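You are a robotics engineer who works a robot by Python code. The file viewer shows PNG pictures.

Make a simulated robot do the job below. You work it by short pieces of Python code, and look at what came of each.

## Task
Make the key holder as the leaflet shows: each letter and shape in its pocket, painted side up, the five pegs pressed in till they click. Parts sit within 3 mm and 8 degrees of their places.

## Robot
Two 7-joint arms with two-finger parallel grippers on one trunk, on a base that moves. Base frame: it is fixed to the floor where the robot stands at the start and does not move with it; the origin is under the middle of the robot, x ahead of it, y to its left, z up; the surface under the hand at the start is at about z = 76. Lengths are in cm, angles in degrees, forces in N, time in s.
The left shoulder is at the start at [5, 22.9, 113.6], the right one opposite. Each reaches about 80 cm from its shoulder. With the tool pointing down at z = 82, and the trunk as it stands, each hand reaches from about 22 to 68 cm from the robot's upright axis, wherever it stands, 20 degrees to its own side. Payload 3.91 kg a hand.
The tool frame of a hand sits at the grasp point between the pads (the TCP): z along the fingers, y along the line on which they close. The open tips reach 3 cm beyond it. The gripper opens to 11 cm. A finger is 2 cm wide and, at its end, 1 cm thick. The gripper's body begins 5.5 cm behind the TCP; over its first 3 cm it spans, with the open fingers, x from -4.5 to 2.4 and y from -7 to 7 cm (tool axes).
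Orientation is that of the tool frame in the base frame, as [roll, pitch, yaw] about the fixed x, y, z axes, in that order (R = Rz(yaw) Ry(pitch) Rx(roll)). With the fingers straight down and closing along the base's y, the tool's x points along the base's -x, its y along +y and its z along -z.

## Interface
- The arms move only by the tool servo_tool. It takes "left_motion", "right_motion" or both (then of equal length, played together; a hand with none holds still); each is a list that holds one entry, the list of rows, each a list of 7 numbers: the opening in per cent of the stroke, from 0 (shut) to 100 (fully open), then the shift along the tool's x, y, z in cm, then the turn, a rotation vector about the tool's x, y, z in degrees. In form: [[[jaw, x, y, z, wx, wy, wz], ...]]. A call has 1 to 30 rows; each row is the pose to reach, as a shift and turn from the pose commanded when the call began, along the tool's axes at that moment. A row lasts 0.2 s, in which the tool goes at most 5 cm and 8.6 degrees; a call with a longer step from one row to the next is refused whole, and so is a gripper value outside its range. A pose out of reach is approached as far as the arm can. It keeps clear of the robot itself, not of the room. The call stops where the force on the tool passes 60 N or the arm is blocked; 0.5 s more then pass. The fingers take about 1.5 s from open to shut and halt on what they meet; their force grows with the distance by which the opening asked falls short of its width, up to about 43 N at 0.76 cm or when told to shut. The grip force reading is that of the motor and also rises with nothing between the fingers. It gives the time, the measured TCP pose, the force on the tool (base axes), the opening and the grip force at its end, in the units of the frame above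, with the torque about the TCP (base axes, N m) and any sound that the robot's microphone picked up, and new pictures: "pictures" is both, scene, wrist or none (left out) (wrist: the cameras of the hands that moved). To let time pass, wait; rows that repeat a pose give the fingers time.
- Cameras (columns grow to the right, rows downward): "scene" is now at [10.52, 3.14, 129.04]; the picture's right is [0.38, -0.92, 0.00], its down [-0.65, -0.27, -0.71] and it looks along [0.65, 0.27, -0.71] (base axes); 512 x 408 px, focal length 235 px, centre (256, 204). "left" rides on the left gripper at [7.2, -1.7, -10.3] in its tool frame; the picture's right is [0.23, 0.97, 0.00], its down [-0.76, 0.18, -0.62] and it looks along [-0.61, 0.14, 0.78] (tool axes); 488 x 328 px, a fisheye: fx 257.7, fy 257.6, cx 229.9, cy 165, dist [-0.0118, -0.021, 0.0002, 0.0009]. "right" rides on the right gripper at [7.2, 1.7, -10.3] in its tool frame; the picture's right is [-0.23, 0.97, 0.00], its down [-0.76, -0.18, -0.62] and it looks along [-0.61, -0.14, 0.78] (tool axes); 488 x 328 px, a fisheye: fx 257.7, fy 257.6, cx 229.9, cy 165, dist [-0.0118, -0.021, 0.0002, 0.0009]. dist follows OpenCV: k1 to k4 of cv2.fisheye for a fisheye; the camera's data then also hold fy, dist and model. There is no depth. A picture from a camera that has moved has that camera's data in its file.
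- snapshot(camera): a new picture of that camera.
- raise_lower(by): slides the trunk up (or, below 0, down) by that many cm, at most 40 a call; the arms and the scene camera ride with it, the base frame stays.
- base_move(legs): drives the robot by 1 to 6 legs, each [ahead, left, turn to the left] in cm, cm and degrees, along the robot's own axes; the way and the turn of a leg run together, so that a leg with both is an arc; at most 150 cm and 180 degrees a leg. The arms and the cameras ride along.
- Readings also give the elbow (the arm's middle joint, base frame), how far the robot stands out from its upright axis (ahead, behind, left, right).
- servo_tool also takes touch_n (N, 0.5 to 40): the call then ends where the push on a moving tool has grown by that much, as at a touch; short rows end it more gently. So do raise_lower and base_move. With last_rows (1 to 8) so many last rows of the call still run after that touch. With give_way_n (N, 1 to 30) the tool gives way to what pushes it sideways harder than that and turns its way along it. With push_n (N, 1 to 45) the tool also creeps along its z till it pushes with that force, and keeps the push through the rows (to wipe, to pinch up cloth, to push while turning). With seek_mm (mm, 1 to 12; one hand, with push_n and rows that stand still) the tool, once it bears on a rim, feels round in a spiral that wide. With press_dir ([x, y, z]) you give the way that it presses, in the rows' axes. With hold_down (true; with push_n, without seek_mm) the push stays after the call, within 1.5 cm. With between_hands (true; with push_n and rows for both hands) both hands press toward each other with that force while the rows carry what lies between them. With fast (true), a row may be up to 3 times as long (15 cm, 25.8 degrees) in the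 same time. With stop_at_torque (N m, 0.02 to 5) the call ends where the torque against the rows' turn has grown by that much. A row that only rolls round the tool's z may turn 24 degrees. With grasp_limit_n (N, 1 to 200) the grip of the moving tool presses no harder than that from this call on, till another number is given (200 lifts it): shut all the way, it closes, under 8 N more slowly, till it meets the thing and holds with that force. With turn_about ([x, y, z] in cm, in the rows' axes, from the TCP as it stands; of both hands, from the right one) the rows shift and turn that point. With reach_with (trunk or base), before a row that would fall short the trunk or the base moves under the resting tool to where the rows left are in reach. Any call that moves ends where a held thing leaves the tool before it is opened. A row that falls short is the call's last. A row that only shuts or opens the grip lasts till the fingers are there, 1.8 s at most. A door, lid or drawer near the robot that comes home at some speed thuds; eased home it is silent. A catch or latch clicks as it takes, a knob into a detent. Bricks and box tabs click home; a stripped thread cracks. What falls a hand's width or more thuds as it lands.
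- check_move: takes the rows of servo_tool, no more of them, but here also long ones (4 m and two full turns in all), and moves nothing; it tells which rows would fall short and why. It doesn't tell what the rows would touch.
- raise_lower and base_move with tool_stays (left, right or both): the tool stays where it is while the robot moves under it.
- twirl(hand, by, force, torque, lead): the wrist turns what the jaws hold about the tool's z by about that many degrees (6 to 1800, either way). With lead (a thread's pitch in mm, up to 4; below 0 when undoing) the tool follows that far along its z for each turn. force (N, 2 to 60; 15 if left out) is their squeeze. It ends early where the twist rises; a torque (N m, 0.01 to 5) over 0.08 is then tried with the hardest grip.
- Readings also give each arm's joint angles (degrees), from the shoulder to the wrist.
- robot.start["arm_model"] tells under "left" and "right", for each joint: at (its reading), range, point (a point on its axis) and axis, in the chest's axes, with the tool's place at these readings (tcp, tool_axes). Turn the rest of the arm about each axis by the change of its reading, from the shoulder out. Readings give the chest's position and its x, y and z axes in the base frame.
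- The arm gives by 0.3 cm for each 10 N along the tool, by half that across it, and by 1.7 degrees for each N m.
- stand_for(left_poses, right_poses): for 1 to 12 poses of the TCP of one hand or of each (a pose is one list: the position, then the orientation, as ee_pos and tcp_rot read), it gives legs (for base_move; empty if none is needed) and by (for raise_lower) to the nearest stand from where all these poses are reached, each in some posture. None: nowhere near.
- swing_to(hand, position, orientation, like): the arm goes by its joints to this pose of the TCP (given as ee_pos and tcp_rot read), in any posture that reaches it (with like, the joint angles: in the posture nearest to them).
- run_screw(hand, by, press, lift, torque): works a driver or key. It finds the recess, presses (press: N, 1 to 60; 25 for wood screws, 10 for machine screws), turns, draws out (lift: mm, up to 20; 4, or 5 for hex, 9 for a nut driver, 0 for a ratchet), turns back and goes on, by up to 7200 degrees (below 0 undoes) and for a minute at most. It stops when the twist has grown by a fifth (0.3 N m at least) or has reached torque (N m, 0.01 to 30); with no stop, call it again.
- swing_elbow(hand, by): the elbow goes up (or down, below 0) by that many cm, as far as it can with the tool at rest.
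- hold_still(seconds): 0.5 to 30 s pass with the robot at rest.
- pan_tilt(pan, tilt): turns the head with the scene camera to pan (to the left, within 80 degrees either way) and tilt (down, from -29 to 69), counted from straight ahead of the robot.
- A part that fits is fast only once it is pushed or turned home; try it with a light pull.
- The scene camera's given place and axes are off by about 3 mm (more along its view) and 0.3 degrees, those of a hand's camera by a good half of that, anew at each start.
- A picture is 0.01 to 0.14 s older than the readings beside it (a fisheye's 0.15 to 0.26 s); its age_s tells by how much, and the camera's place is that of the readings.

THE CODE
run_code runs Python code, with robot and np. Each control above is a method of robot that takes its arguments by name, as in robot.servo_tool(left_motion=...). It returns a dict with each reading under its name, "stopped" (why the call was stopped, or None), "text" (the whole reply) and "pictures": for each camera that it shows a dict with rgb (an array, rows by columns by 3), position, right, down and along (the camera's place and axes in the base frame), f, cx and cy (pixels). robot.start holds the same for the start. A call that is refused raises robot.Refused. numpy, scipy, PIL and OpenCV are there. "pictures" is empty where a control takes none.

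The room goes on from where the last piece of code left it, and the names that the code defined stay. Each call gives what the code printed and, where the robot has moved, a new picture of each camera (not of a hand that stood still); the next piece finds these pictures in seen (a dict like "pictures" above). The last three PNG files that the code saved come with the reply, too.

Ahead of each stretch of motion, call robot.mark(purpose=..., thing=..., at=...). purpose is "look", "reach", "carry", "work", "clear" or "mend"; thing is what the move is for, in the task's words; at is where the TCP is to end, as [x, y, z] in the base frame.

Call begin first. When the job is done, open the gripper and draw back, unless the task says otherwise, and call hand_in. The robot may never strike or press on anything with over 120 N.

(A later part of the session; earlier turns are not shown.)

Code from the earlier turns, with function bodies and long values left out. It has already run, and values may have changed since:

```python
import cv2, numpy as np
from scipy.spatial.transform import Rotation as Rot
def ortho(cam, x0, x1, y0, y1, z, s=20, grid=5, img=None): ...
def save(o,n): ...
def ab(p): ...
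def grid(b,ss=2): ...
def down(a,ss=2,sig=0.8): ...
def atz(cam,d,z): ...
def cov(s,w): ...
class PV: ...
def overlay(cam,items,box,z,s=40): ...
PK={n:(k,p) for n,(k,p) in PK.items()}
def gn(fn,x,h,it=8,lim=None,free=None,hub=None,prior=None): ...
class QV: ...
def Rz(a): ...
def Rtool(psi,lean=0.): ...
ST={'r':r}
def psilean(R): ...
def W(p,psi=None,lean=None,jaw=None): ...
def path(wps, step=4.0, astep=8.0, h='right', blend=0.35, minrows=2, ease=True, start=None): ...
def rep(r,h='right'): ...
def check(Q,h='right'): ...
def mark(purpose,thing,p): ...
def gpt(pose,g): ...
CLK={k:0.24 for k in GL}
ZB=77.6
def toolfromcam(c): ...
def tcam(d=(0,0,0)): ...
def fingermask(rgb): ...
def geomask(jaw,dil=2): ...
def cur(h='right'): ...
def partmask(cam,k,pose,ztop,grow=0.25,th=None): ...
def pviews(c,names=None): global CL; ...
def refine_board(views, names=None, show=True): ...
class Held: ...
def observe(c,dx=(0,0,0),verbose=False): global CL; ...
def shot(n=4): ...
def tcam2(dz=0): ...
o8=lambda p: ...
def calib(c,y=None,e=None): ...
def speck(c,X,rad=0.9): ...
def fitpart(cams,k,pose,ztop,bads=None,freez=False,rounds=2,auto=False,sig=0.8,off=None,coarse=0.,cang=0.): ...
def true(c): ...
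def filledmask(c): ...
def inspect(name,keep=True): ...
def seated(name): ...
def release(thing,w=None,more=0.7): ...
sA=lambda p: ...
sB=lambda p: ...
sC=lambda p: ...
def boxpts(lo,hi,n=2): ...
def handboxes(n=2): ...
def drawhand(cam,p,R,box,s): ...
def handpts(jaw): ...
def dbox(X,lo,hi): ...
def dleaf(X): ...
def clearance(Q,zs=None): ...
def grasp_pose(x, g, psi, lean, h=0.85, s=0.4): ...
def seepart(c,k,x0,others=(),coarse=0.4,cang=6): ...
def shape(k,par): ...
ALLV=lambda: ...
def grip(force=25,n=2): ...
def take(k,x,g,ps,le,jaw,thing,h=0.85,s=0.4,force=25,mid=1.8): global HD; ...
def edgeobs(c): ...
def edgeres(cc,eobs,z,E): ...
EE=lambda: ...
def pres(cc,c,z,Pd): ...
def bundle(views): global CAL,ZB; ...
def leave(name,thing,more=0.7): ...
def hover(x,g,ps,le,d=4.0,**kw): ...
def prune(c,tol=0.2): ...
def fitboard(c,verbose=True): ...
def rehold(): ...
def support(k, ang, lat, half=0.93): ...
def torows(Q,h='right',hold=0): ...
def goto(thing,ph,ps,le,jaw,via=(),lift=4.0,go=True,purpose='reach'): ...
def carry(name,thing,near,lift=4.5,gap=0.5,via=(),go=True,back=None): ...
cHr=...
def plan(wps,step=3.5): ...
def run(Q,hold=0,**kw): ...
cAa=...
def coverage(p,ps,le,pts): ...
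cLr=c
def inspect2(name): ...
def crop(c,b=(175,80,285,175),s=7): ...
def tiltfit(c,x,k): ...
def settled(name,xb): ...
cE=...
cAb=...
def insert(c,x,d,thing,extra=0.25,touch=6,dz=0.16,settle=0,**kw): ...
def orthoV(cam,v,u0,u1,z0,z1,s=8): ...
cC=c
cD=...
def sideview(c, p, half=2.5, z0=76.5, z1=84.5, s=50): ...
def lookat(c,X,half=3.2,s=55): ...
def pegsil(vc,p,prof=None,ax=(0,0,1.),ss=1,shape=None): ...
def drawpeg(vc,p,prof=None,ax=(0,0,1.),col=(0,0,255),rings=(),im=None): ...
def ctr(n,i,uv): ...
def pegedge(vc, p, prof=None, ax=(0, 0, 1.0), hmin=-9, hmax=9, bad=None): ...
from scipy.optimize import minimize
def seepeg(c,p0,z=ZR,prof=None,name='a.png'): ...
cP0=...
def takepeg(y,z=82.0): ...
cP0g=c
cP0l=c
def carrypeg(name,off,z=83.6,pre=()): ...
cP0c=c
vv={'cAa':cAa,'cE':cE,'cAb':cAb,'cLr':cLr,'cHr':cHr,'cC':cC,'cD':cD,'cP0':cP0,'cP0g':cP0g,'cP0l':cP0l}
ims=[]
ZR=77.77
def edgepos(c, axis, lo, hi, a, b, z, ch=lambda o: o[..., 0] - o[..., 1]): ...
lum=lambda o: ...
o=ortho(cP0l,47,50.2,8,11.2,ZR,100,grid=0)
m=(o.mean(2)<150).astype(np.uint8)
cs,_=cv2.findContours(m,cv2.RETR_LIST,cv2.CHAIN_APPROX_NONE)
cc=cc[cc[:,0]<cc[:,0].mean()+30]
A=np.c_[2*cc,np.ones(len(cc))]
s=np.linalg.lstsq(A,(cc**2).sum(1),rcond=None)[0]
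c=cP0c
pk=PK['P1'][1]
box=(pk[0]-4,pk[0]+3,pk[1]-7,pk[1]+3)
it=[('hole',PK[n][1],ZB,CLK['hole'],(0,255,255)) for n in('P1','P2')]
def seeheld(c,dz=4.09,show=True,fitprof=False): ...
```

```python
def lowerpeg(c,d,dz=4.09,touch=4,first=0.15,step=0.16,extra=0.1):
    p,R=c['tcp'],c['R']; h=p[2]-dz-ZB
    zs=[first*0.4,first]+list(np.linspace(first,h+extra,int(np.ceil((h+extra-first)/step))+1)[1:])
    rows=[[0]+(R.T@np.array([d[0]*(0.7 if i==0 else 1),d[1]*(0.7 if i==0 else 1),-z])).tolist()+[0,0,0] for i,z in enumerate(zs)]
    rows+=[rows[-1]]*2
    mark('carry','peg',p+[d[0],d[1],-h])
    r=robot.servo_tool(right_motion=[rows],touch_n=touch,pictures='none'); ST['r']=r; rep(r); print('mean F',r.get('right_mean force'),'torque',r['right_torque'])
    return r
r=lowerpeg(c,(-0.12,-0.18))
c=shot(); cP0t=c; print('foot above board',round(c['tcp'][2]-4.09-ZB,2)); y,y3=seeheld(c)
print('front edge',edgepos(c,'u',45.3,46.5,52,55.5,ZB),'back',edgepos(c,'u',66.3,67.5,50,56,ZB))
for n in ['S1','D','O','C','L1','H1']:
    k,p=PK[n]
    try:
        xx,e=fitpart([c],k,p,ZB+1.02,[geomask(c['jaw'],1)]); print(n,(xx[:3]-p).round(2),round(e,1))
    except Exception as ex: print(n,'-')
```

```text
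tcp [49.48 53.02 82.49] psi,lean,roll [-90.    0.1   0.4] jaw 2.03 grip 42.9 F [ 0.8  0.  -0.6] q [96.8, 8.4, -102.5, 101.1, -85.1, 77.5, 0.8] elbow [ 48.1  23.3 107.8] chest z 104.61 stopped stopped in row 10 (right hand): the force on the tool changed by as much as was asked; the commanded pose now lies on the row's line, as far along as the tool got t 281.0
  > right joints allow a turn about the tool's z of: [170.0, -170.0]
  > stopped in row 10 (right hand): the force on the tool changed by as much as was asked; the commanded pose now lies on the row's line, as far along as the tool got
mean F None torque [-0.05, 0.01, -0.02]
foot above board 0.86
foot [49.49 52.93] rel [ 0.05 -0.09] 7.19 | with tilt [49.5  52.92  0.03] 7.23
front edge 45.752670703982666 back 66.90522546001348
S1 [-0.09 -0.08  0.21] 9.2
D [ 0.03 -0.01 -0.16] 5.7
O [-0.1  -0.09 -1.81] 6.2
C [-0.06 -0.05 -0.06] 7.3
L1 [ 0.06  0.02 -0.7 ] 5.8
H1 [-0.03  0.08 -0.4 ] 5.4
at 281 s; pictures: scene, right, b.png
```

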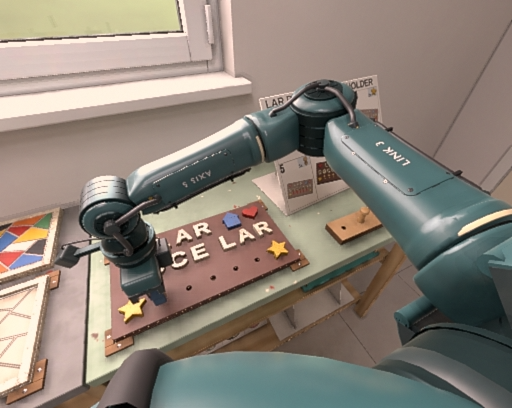

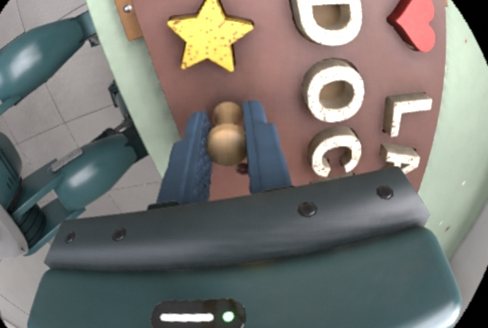

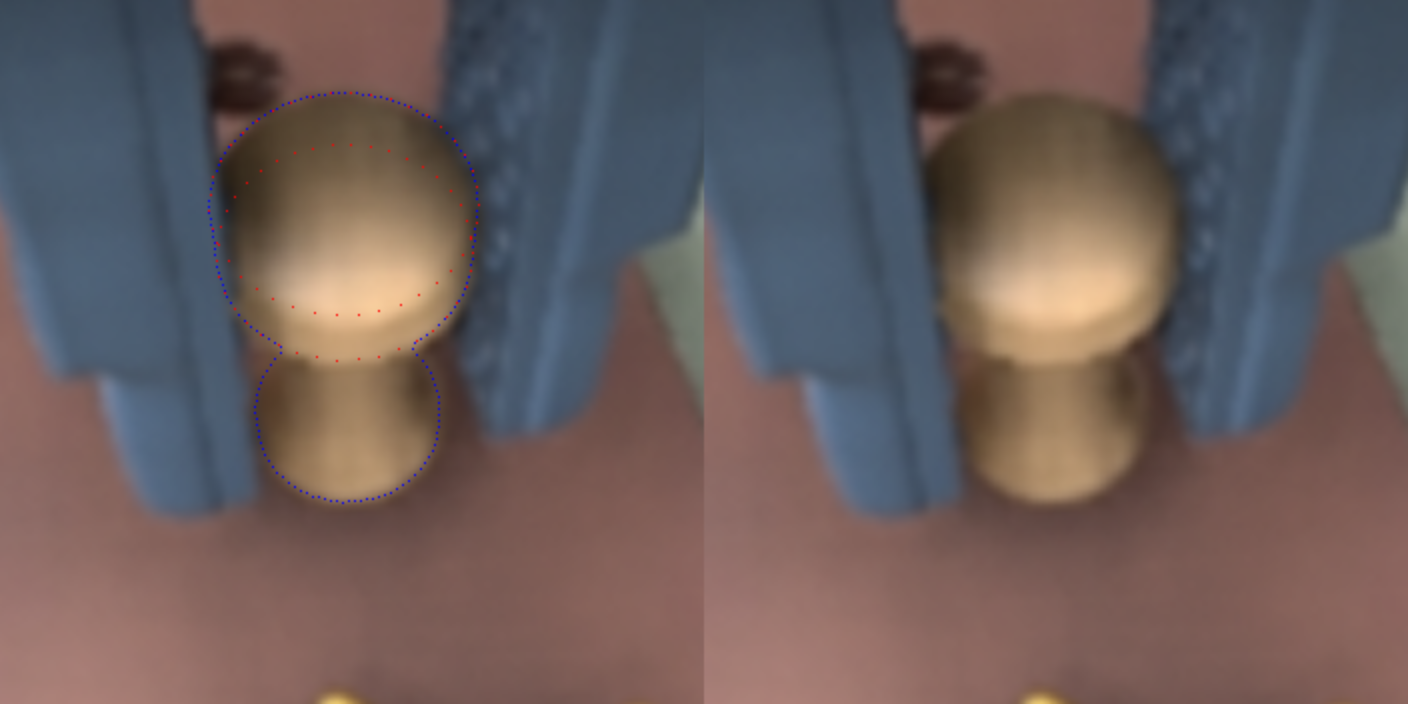

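```python
mark('work','peg',np.r_[PK['P1'][1][:2],ZB+4.09])
r=robot.servo_tool(right_motion=[[[0,0,0,0,0,0,0]]*3],push_n=30,seek_mm=3,pictures='none'); ST['r']=r; rep(r); print(r['text'])
c=shot(); cP0s=c; print('foot above board',round(c['tcp'][2]-4.09-ZB,2)); y,y3=seeheld(c)
```

```text
tcp [49.68 53.06 81.57] psi,lean,roll [-90.    0.1   0.3] jaw 2.03 grip 42.9 F [-0.3 -2.5  2.9] q [95.9, 8.1, -103.0, 100.6, -86.0, 77.1, 0.7] elbow [ 48.5  23.8 107.4] chest z 104.57 stopped stopped in row 3 (right hand): it sank and bears again, or is held from two sides; the commanded pose is now the measured one t 284.8
  > right joints allow a turn about the tool's z of: [170.0, -170.0]
  > the right tool went since the first touch: [0.05, 0.07, -0.58]
  > heard: snap
  > stopped in row 3 (right hand): it sank and bears again, or is held from two sides; the commanded pose is now the measured one
clock: 284.8
left_ee_pos: [25.09, 96.99, 96.55]
left_tcp_rot: [179.9, 0.0, -168.0]
left_ft_force: [-0.2, 0.6, 0.4]
left_mean force: [-0.08, -0.16, 0.03]
left_torque: [0.01, 0.02, 0.03]
left_grip_width: 11.01
left_grasp_force: 0.2
left_joint angles: [41.7, 85.3, -17.3, 119.2, 99.3, -113.1, 33.4]
left_elbow: [-1.07, 105.33, 103.72]
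right_ee_pos: [37.02, 62.35, 81.75]
right_tcp_rot: [-179.5, 0.0, 102.5]
right_ft_force: [0.2, -2.5, 2.9]
right_mean force: [-0.25, -1.3, 11.52]
right_torque: [-0.03, 0.01, 0.0]
right_grip_width: 2.03
right_grasp_force: 42.9
right_joint angles: [95.9, 8.1, -103.0, 100.6, -86.0, 77.1, 0.7]
right_elbow: [42.17, 33.71, 107.41]
right joints allow a turn about the tool's z of: [170.0, -170.0]
the right tool went since the first touch: [0.05, 0.07, -0.58]
trunk travel left (down, up): [-26.6, 23.7]
robot x, y, heading: [1.82, 51.0, 12.3]
stands out: [42.7, 29.5, 60.1, 30.8]
chest position: [1.57, 50.75, 104.57]
chest axes: [[0.9784, 0.2068, 0.0004], [-0.2068, 0.9784, 0.0002], [-0.0004, -0.0003, 1.0]]
head pan, tilt: [-25.1, 42.1]
heard: snap
stopped in row 3 (right hand): it sank and bears again, or is held from two sides; the commanded pose is now the measured one
foot above board -0.06
foot [49.73 52.95] rel [ 0.07 -0.11] 6.7 | with tilt [49.73 52.91  0.07] 6.93
at 285 s; pictures: scene, right, b.png
```

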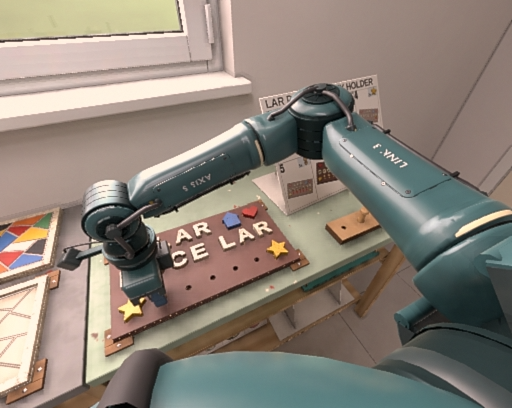

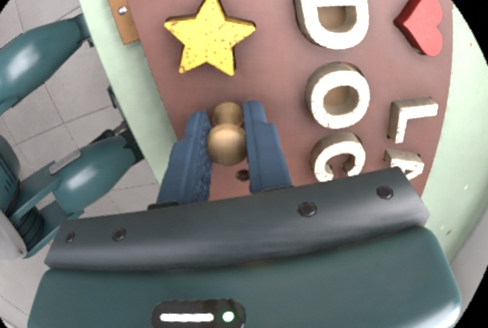

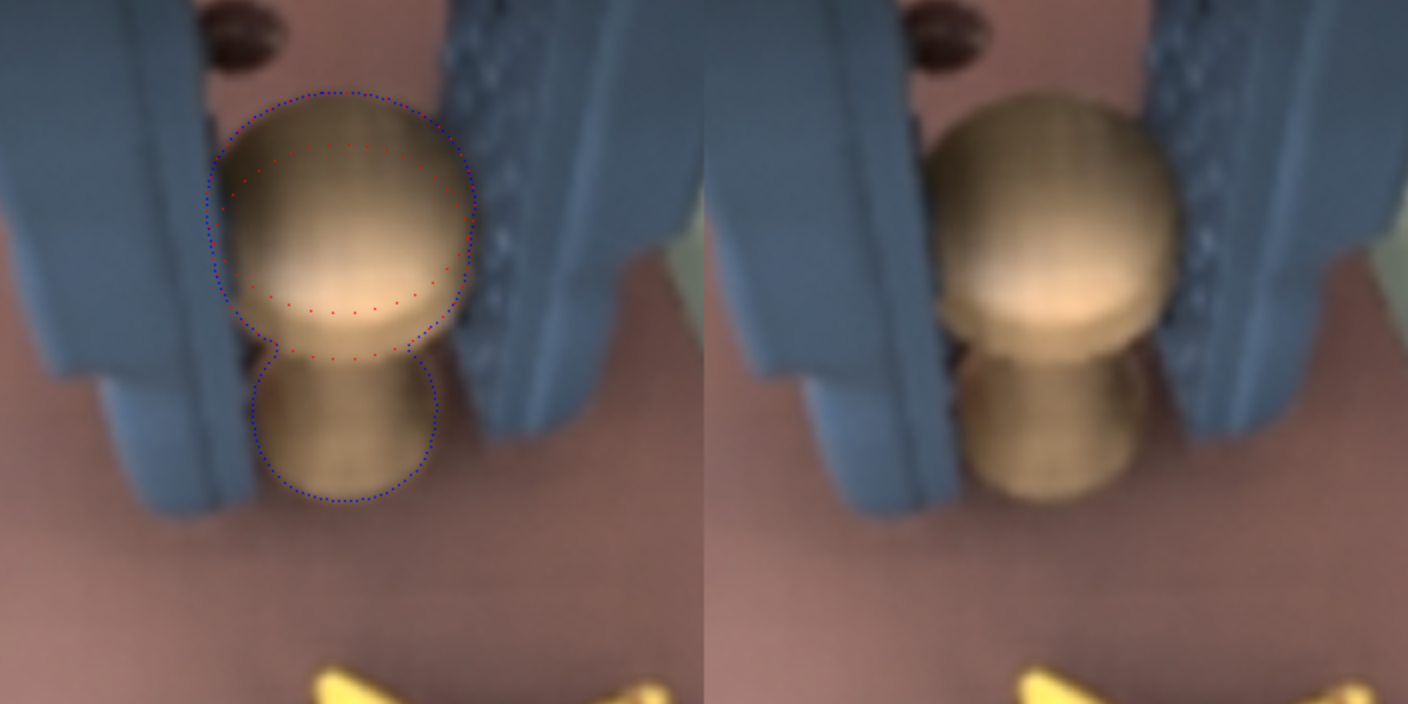

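```python
def pull(dz=0.27):
    p,R=cur(); mark('work','peg',p+[0,0,dz])
    rows=[[0,0,0,-dz*0.6,0,0,0]]+[[0,0,0,-dz,0,0,0]]*4
    r=robot.servo_tool(right_motion=[rows],pictures='none'); ST['r']=r; rep(r); print('mean F',r.get('right_mean force')); return r
def refs(c,names,front=(52,55.5)):
    out=[]
    for n in names:
        k,p=PK[n]
        try:
            xx,e=fitpart([c],k,p,ZB+1.02,[geomask(c['jaw'],1)]); out.append((n,(xx[:2]-p[:2]).round(2).tolist()))
        except Exception as ex: pass
    print('front',round(edgepos(c,'u',45.3,46.5,front[0],front[1],ZB)-45.89,2),out)
r=pull()
c=shot(); y,y3=seeheld(c); print(np.abs(c['rgb'].astype(float)-cP0s['rgb'])[:100,150:420].mean())
```

```text
tcp [49.75 53.02 81.68] psi,lean,roll [-90.1  -0.1   0.5] jaw 2.02 grip 43.4 F [-2.5  0.8 -7.1] q [95.9, 8.3, -102.9, 100.7, -85.9, 77.0, 0.6] elbow [ 48.2  23.8 107.3] chest z 104.61 stopped None t 285.9
  > right joints allow a turn about the tool's z of: [170.0, -170.0]
mean F [-2.25, 0.72, -5.82]
foot [49.74 52.93] rel [ 0.03 -0.1 ] 6.67 | with tilt [49.75 52.9   0.06] 6.77
1.5591234567901235
at 286 s; pictures: scene, b.png
```

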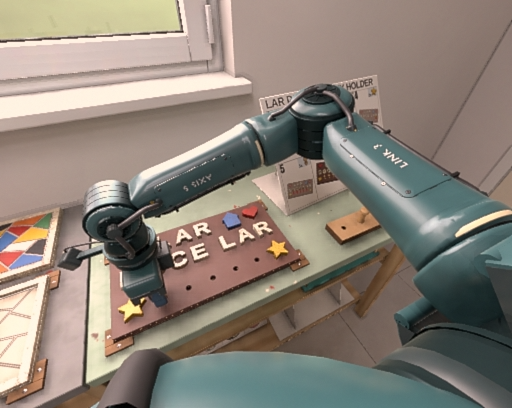

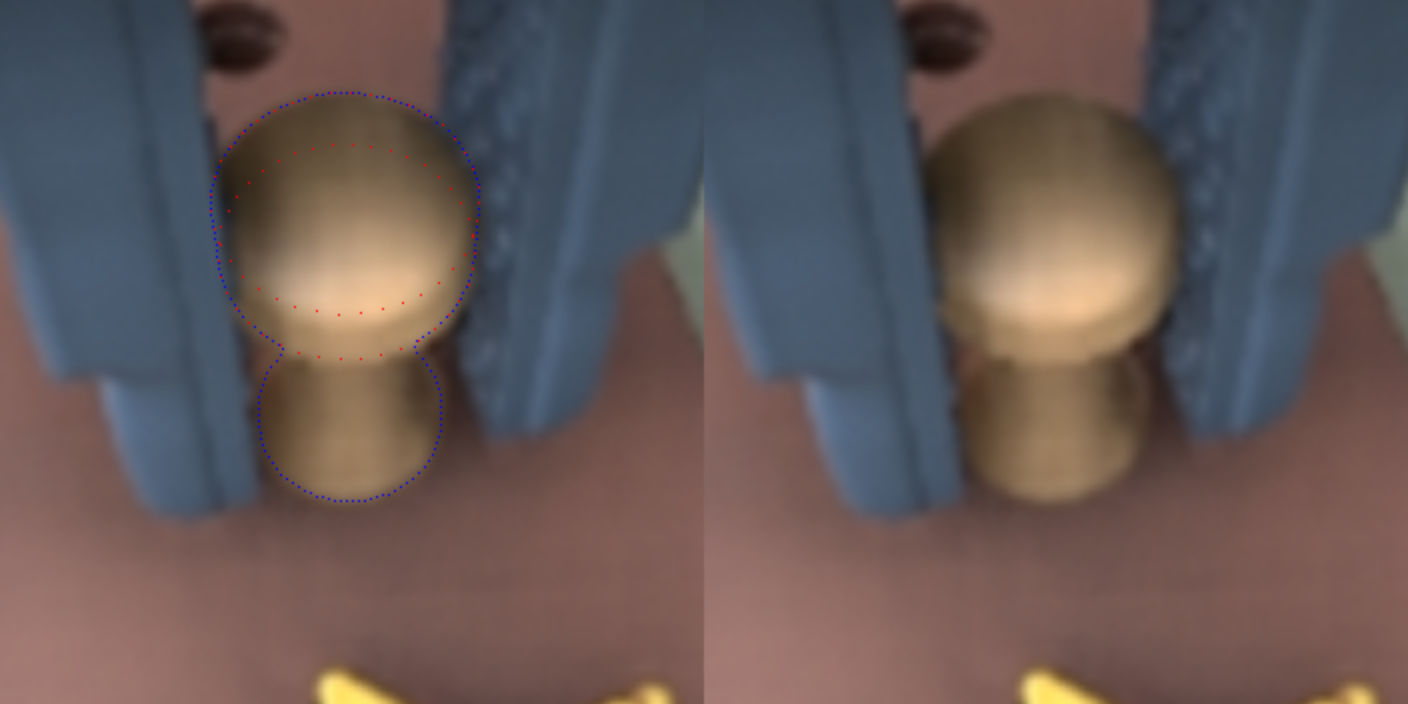

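```python
cP0h=c; refs(c,['S1','D','O','C','L1'])
PG={i:np.array([48.57,9.52-5.48*i]) for i in range(5)}
def nextpeg(i):
    release('peg',w=3.6)
    p0,R0=cur(); ph=np.r_[PG[i],85.6]
    Q,kw=plan([W(p0+[0,-0.5,4.2],-90,0,3.6),W(ph+[0,6,0.5]),W(ph)],step=4.2); clearance(Q); ck=check(Q); print(len(Q),kw)
    if 'every row' in ck['text']:
        mark('reach','peg',ph); run(Q,hold=2,**kw); return True
    return False
if nextpeg(1):
    c=shot(); cP1=c; y=seepeg(c,PG[1])
    print('rack edges',edgepos(c,'u',45,46.2,PG[1][1]+1.5,PG[1][1]+4.5,ZR),edgepos(c,'u',51,52.2,PG[1][1]+1.5,PG[1][1]+4.5,ZR))
```

```text
front 0.16 [('S1', [0.22, -0.06]), ('D', [0.32, -0.03]), ('O', [0.16, -0.1]), ('C', [0.17, -0.04]), ('L1', [0.29, -0.01])]
tcp [49.76 53.02 81.7 ] psi,lean,roll [-90.1  -0.1   0.6] jaw 3.61 grip 0.0 F [ 0.   0.  -1.4] q [95.8, 8.3, -102.9, 100.6, -85.9, 77.0, 0.5] elbow [ 48.2  23.8 107.3] chest z 104.62 stopped None t 287.3
  > right joints allow a turn about the tool's z of: [170.0, -170.0]
least room: wall,sill,leaflet(hand),leaflet(arm),pegs,reach [34.6 30.6 10.1 19.5  1.4 19.4]
check: every row is in reach
14 {}
tcp [48.34  3.81 85.62] psi,lean,roll [-89.9   0.1  -0.3] jaw 3.61 grip 0.1 F [0.  0.  0.7] q [103.8, 89.5, -103.3, 110.2, -90.0, 90.1, -70.0] elbow [ 19.5  -4.7 104.4] chest z 104.44 stopped None t 290.8
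  > right joints allow a turn about the tool's z of: [240.0, -100.0]
peg [48.61  4.05] 5.54 el 66
rack edges 45.619359168832545 51.65257933518568
at 291 s; pictures: scene, right, a.png
```

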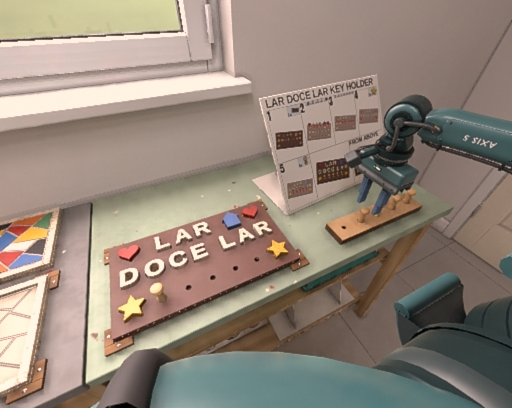

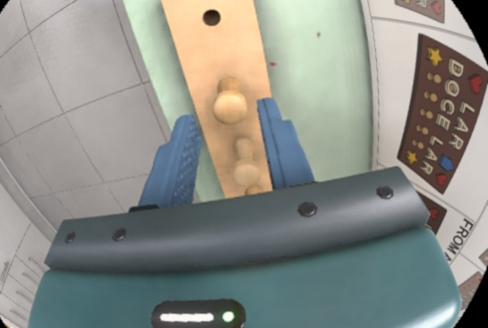

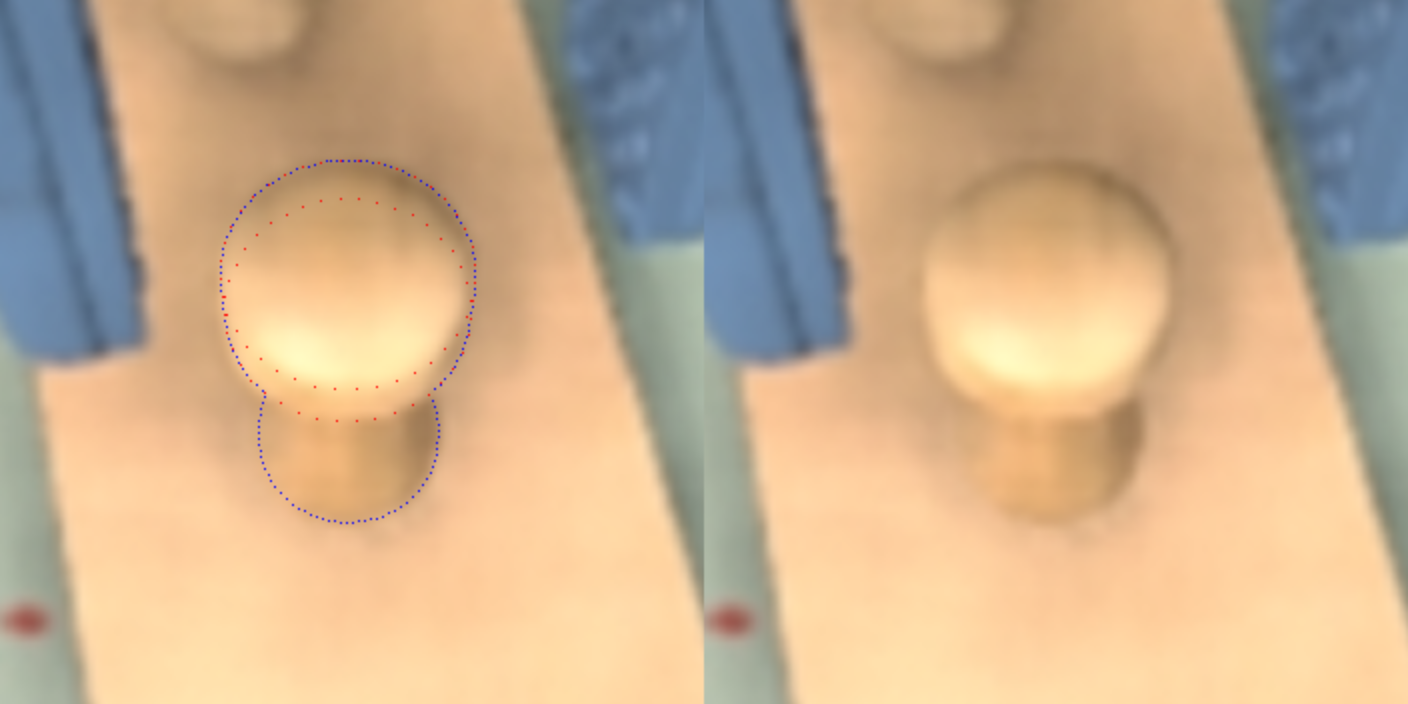

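```python
def fetchpeg(y,name):
    c=takepeg(y-[0.03,0.])
    if c is None: return None
    dz=c['tcp'][2]-ZR; v0=y[1]
    a=edgepos(c,'u',45,46.2,v0+1.6,v0+2.9,ZR); b=edgepos(c,'u',51,52.2,v0+1.6,v0+2.9,ZR)
    print('dz',round(dz,2),'rack width',round(b-a,3),'jaw',c['jaw'])
    if not 1.9<c['jaw']<2.2: return None
    p0=c['tcp']; p=np.r_[PK[name][1][:2]-[0.04,-0.03],ZB+dz+1.9]
    # straight up out of the rack, then on to the hole in one sweep
    Qa=np.array([np.r_[p0+[0,0,z],-90,0,0] for z in (0.4,1.0,1.7)])
    Qb=path([W(p0+[0.05,0.6,3.3],-90,0),W(p+[0,-2.0,85.2-p[2]]),W(p)],step=4.0,start=Qa[-1])
    Q=np.vstack([Qa,Qb]); ck=check(Q); print(len(Q))
    if 'every row' not in ck['text']: return None
    mark('carry','peg',p); run(Q,hold=2)
    c2=shot(); c2['dz']=dz; c2['g']=c; return c2
def aimpeg(c,name,names):
    pk=PK[name][1]; y,y3=seeheld(c,c['dz']); refs(c,names,front=(pk[1]-1,pk[1]+2.5))
    box=(pk[0]-4,pk[0]+3,pk[1]-7,pk[1]+3); it=[('hole',PK[n][1],ZB,CLK['hole'],(0,255,255)) for n in('P1','P2','P3','P4','P5')]
    save(np.vstack([overlay(c,it,box,ZB,100),overlay(c,[],box,ZB,100)]),'a.png')
    print('hole',pk[:2].round(2),'raw to go',(pk[:2]-y).round(2),'foot above board',round(c['tcp'][2]-c['dz']-ZB,2)); return y
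c=fetchpeg(np.array([48.62,4.05]),'P2')
if c is not None: cP1c=c; y=aimpeg(c,'P2',['O','C','E','L1','A1'])
```

```text
tcp [48.9   4.26 82.12] psi,lean,roll [-89.9  -0.    0.2] jaw 3.61 grip 0.0 F [ 0.1 -0.6  0.5] q [99.4, 87.8, -105.8, 109.2, -91.6, 84.0, -69.3] elbow [ 20.1  -4.5 104.3] chest z 104.44 stopped None t 292.7
  > right joints allow a turn about the tool's z of: [240.0, -100.0]
tcp [48.9   4.27 82.12] psi,lean,roll [-89.9  -0.    0.2] jaw 1.97 grip 43.7 F [ 0.5  0.4 -0.7] q [99.4, 87.8, -105.8, 109.2, -91.6, 84.0, -69.3] elbow [ 20.1  -4.5 104.3] chest z 104.44 stopped None t 293.7
  > right joints allow a turn about the tool's z of: [240.0, -100.0]
dz 4.35 rack width 6.021 jaw 1.97
check: every row is in reach
16
tcp [49.52 48.02 83.78] psi,lean,roll [-89.9  -0.1   0.3] jaw 1.97 grip 43.4 F [-0.2  0.2  0.3] q [98.4, 18.0, -102.3, 109.1, -85.3, 78.3, -1.0] elbow [ 46.8  18.6 108.9] chest z 104.71 stopped None t 297.6
  > right joints allow a turn about the tool's z of: [170.0, -170.0]
foot [49.49 47.7 ] rel [-0.   -0.33] 6.59 | with tilt [49.49 47.71 -0.02] 6.61
front 0.08 [('O', [0.02, 0.05]), ('C', [0.04, 0.16]), ('E', [0.02, 0.11]), ('L1', [0.09, 0.18]), ('A1', [0.05, 0.07])]
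hole [49.58 47.84] raw to go [0.08 0.14] foot above board 1.89
at 298 s; pictures: scene, right, b.png, a.png
```

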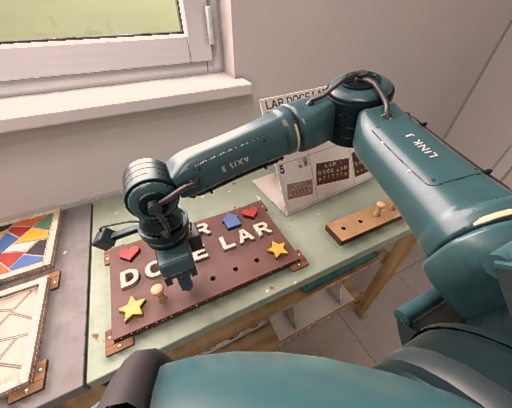

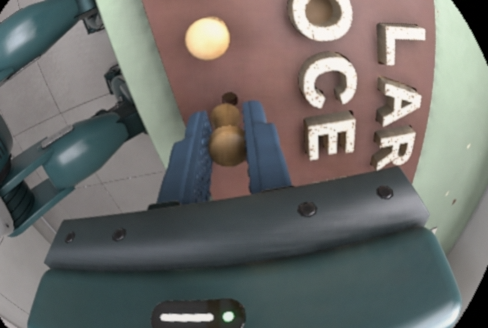

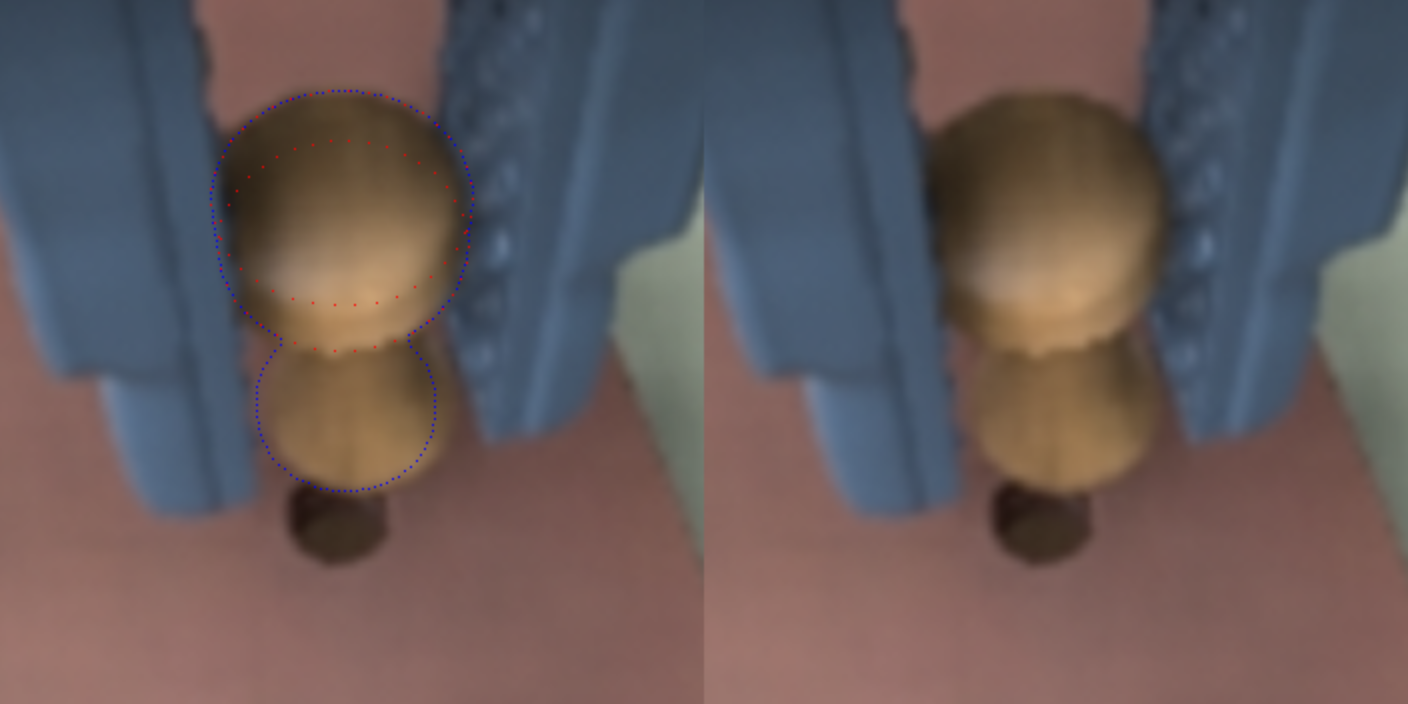

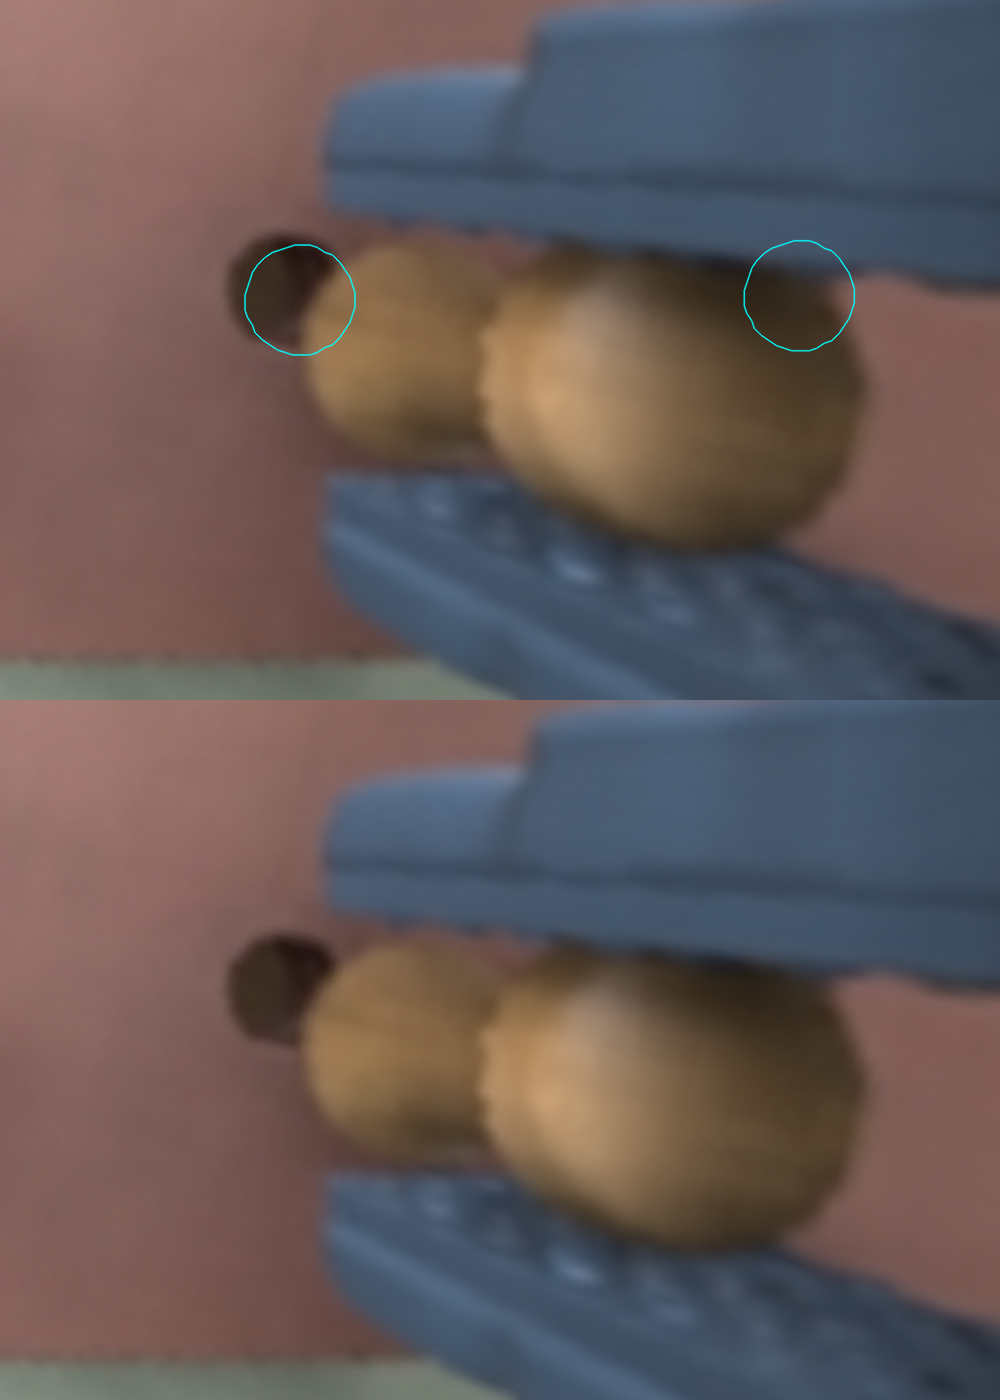

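```python
def seeheld2(c,dz):
    z=c['tcp'][2]-dz; v=lookat(c,c['tcp']+[0,0,-2.6]); I=cv2.GaussianBlur(v['rgb'].astype(np.float32),(0,0),1.5)
    bad=cv2.dilate((I[...,2]>I[...,0]+4).astype(np.uint8),cv2.getStructuringElement(cv2.MORPH_ELLIPSE,(13,13)))>0
    ax0=-c['R'][:,2]; p0=(c['tcp']-ax0*dz)[:2]
    # the head is centred between the pads; free: foot u, v and the head's v
    hu=(c['tcp']-ax0*(dz-3.4))[0]+0.03
    def mk(y): return np.r_[y[:2],z],np.array([hu-y[0],y[2],3.4])
    f=lambda y:-pegedge(v,mk(y)[0],None,mk(y)[1],bad=bad)
    best=min([np.r_[p0+[a,b],0] for a in np.arange(-.25,.26,.05) for b in np.arange(-.5,.31,.05)],key=f)
    r=minimize(f,best,method='Nelder-Mead',options=dict(xatol=.005,fatol=.001,initial_simplex=best+np.vstack([np.zeros(3),np.eye(3)*.04])))
    ft,ax=mk(r.x); ax=ax/np.linalg.norm(ax); print('foot',ft.round(2),'rel',(ft[:2]-p0).round(2),'tilt u,v',np.degrees(ax[:2]).round(1),round(-r.fun,2))
    im=np.hstack([drawpeg(v,ft,None,ax,rings=(5,4)),v['rgb']]); save(cv2.resize(im,None,fx=2,fy=2,interpolation=cv2.INTER_LINEAR),'b.png')
    return ft,ax
def seehole(c,name):
    pk=PK[name][1]; o=ortho(c,pk[0]-1.5,pk[0]+1.5,pk[1]-1.5,pk[1]+1.5,ZB,100,grid=0).astype(np.float32); L=cv2.GaussianBlur(o.mean(2),(0,0),2)
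    t=np.radians(np.arange(-60,61,5)); e=np.stack([-np.cos(t),np.sin(t)],1)   # the rim's left part (toward the camera)
    def f(y,r=55.):
        g=lambda rr:cv2.remap(L,(y[0]+rr*e[:,:1]).astype(np.float32),(y[1]+rr*e[:,1:]).astype(np.float32),cv2.INTER_LINEAR)
        return -(g(r+4)-g(r-4)).mean()
    b=min([np.array([a,b],float) for a in range(110,191,2) for b in range(110,191,2)],key=f); b=minimize(f,b,method='Nelder-Mead',options=dict(initial_simplex=b+np.array([[0,0],[1,0],[0,1]]))).x
    h=np.array([pk[0]+1.5-(b[1]+.5)/100,pk[1]+1.5-(b[0]+.5)/100]); print('hole seen',h.round(2),'off',(h-pk[:2]).round(2),round(-f(b),1)); return h
print('first peg for comparison'); seeheld2(cP0c,4.09); seehole(cP0c,'P1')
ft,ax=seeheld2(c,c['dz']); h=seehole(c,'P2')
```

```text
first peg for comparison
foot [49.81 53.05 79.17] rel [ 0.09 -0.03] tilt u,v [-0.6 -0.9] 7.2
hole seen [49.67 52.91] off [0.12 0.03] 13.2
foot [49.38 47.73 79.43] rel [-0.12 -0.3 ] tilt u,v [ 2.8 -1. ] 6.76
hole seen [49.67 48.02] off [0.09 0.18] 25.0
at 298 s; pictures: b.png
```

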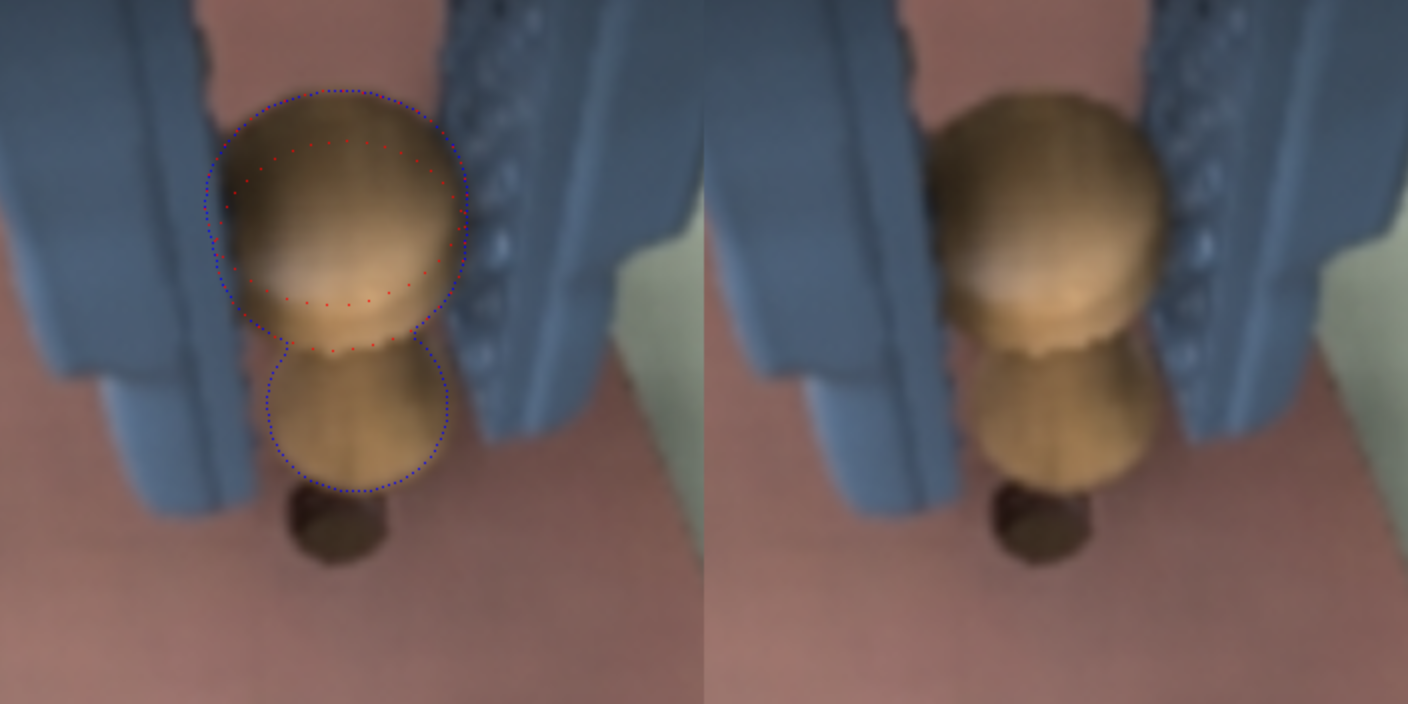

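```python
def lowerpeg(c,ft,d,tilt=(0,0),touch=4,first=0.55,step=0.18,extra=0.0):
    p,R=c['tcp'],c['R']; h=ft[2]-ZB; first=min(first,h-1.15)
    rv=np.array([tilt[1],-tilt[0],0.])
    zs=[first*0.45,first]+list(np.linspace(first,h+extra,int(np.ceil((h+extra-first)/step))+1)[1:]); rows=[]
    for i,z in enumerate(zs):
        f=0.7 if i==0 else 1.; M=Rot.from_rotvec(rv*f,degrees=True).as_matrix()
        sh=np.array([d[0]*f,d[1]*f,-z])+(M-np.eye(3))@(p-ft); rows.append([0]+(R.T@sh).tolist()+(R.T@rv*f).tolist())
    rows+=[rows[-1]]*2
    mark('carry','peg',p+sh)
    r=robot.servo_tool(right_motion=[rows],touch_n=touch,pictures='none'); ST['r']=r; rep(r); print('mean F',r.get('right_mean force'),'torque',r['right_torque'])
    return r
def presspeg(name,dz,force=30):
    mark('work','peg',np.r_[PK[name][1][:2],ZB+dz])
    r=robot.servo_tool(right_motion=[[[0,0,0,0,0,0,0]]*3],push_n=force,seek_mm=3,press_dir=(cur()[1].T@[0,0,-1.]).tolist(),pictures='none'); ST['r']=r; rep(r); return r
dz=c['dz']
r=lowerpeg(c,ft,(0.28,0.31),tilt=(2.8,0))
c=shot(); print('foot above board',round(c['tcp'][2]-dz-ZB,2)); ft,ax=seeheld2(c,dz); refs(c,['O','C','E','L1','A1'],front=(47,50))
```

```text
tcp [49.63 48.14 82.72] psi,lean,roll [-89.9   0.2  -3. ] jaw 1.97 grip 42.4 F [-0.8  0.2 -1.5] q [98.0, 17.1, -103.9, 110.3, -89.8, 76.8, 1.9] elbow [ 47.3  18.7 108.5] chest z 104.7 stopped stopped in row 8 (right hand): the force on the tool changed by as much as was asked; the commanded pose now lies on the row's line, as far along as the tool got t 299.8
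  > right joints allow a turn about the tool's z of: [170.0, -170.0]
  > stopped in row 8 (right hand): the force on the tool changed by as much as was asked; the commanded pose now lies on the row's line, as far along as the tool got
mean F None torque [-0.02, -0.03, -0.01]
foot above board 0.83
foot [49.7  47.81 78.37] rel [-0.16 -0.32] tilt u,v [ 0.2 -0.2] 6.02
front 0.07 [('O', [0.08, -0.15]), ('C', [0.1, -0.07]), ('E', [0.09, -0.17]), ('L1', [0.2, -0.03]), ('A1', [0.17, -0.21])]
at 300 s; pictures: scene, right, b.png
```

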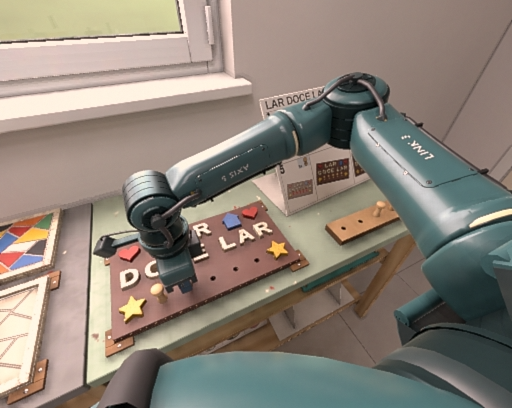

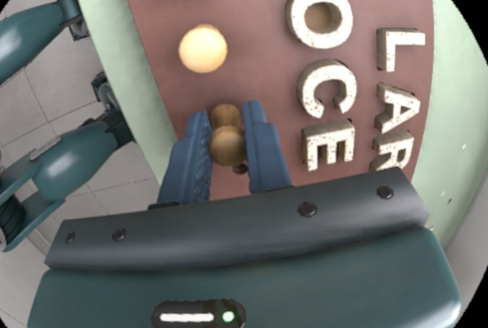

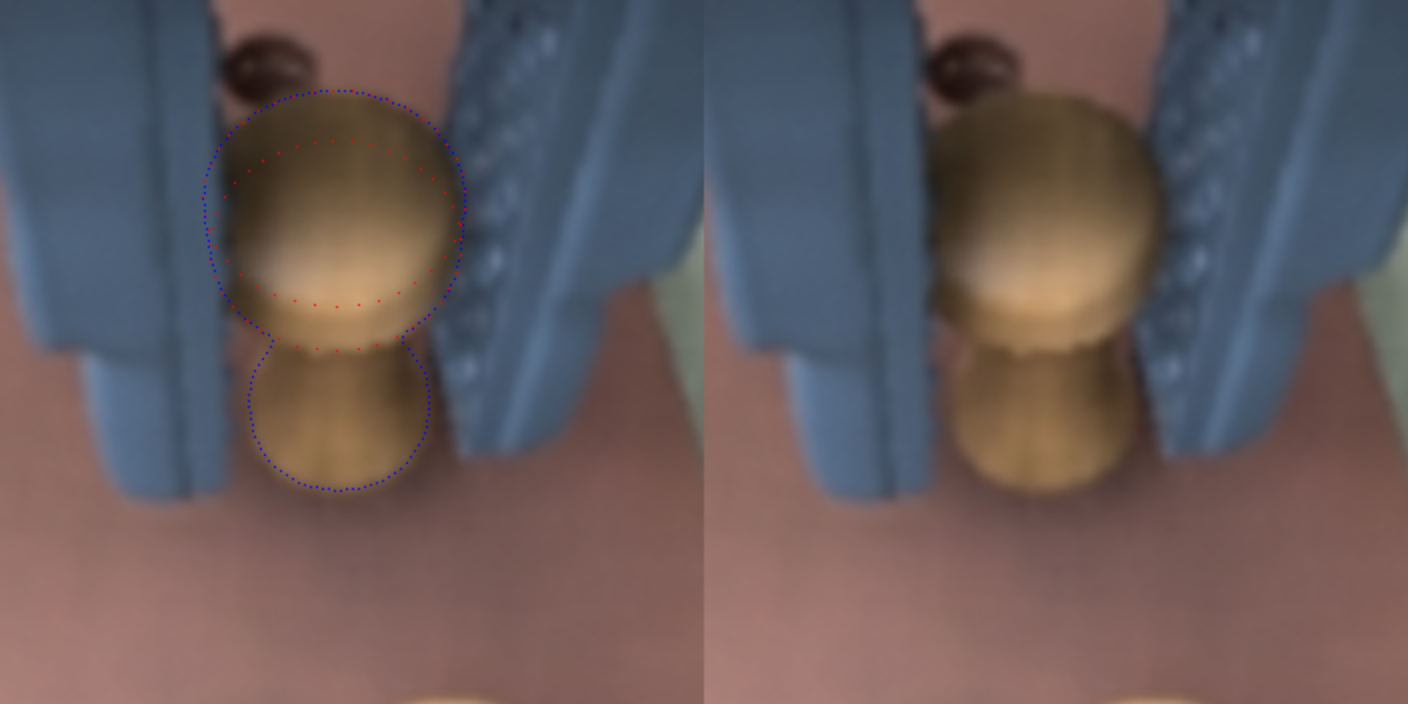

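```python
def pull(dz=0.24):
    p,R=cur(); mark('work','peg',p+[0,0,dz]); e=R.T@[0,0,dz]
    rows=[[0]+(e*0.6).tolist()+[0,0,0]]+[[0]+e.tolist()+[0,0,0]]*4
    r=robot.servo_tool(right_motion=[rows],pictures='none'); ST['r']=r; rep(r); print('mean F',r.get('right_mean force')); return r
r=presspeg('P2',dz)
c=shot(); print('foot above board',round(c['tcp'][2]-dz-ZB,2))
if 'heard' in r['text']:
    pull(); c=shot()
ft,ax=seeheld2(c,dz); refs(c,['O','C','E','L1','A1'],front=(47,50))
```

```text
tcp [49.6  48.29 81.93] psi,lean,roll [-90.1   0.8  -2.9] jaw 1.97 grip 43.5 F [-3.4 -2.2  1.2] q [97.2, 16.4, -104.4, 109.6, -90.5, 76.9, 2.2] elbow [ 47.5  19.3 107.8] chest z 104.66 stopped stopped in row 3 (right hand): it sank and bears again, or is held from two sides; the commanded pose is now the measured one t 303.6
  > right joints allow a turn about the tool's z of: [170.0, -170.0]
  > the right tool went since the first touch: [-0.01, 0.04, -0.59]
  > heard: snap
  > stopped in row 3 (right hand): it sank and bears again, or is held from two sides; the commanded pose is now the measured one
foot above board 0.04
tcp [49.6  48.28 81.94] psi,lean,roll [-90.1   0.7  -2.9] jaw 1.97 grip 42.6 F [-3.  -0.9 -1.7] q [97.2, 16.4, -104.4, 109.7, -90.5, 76.9, 2.2] elbow [ 47.5  19.3 107.8] chest z 104.71 stopped None t 304.7
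  > right joints allow a turn about the tool's z of: [170.0, -170.0]
mean F [-2.71, -0.75, -3.07]
foot [49.72 47.86 77.58] rel [-0.1  -0.36] tilt u,v [-0.6  1. ] 6.09
front 0.04 [('O', [0.06, -0.06]), ('C', [0.08, 0.02]), ('E', [0.06, -0.08]), ('L1', [0.19, 0.04]), ('A1', [0.14, -0.12])]
at 305 s; pictures: scene, right, b.png
```

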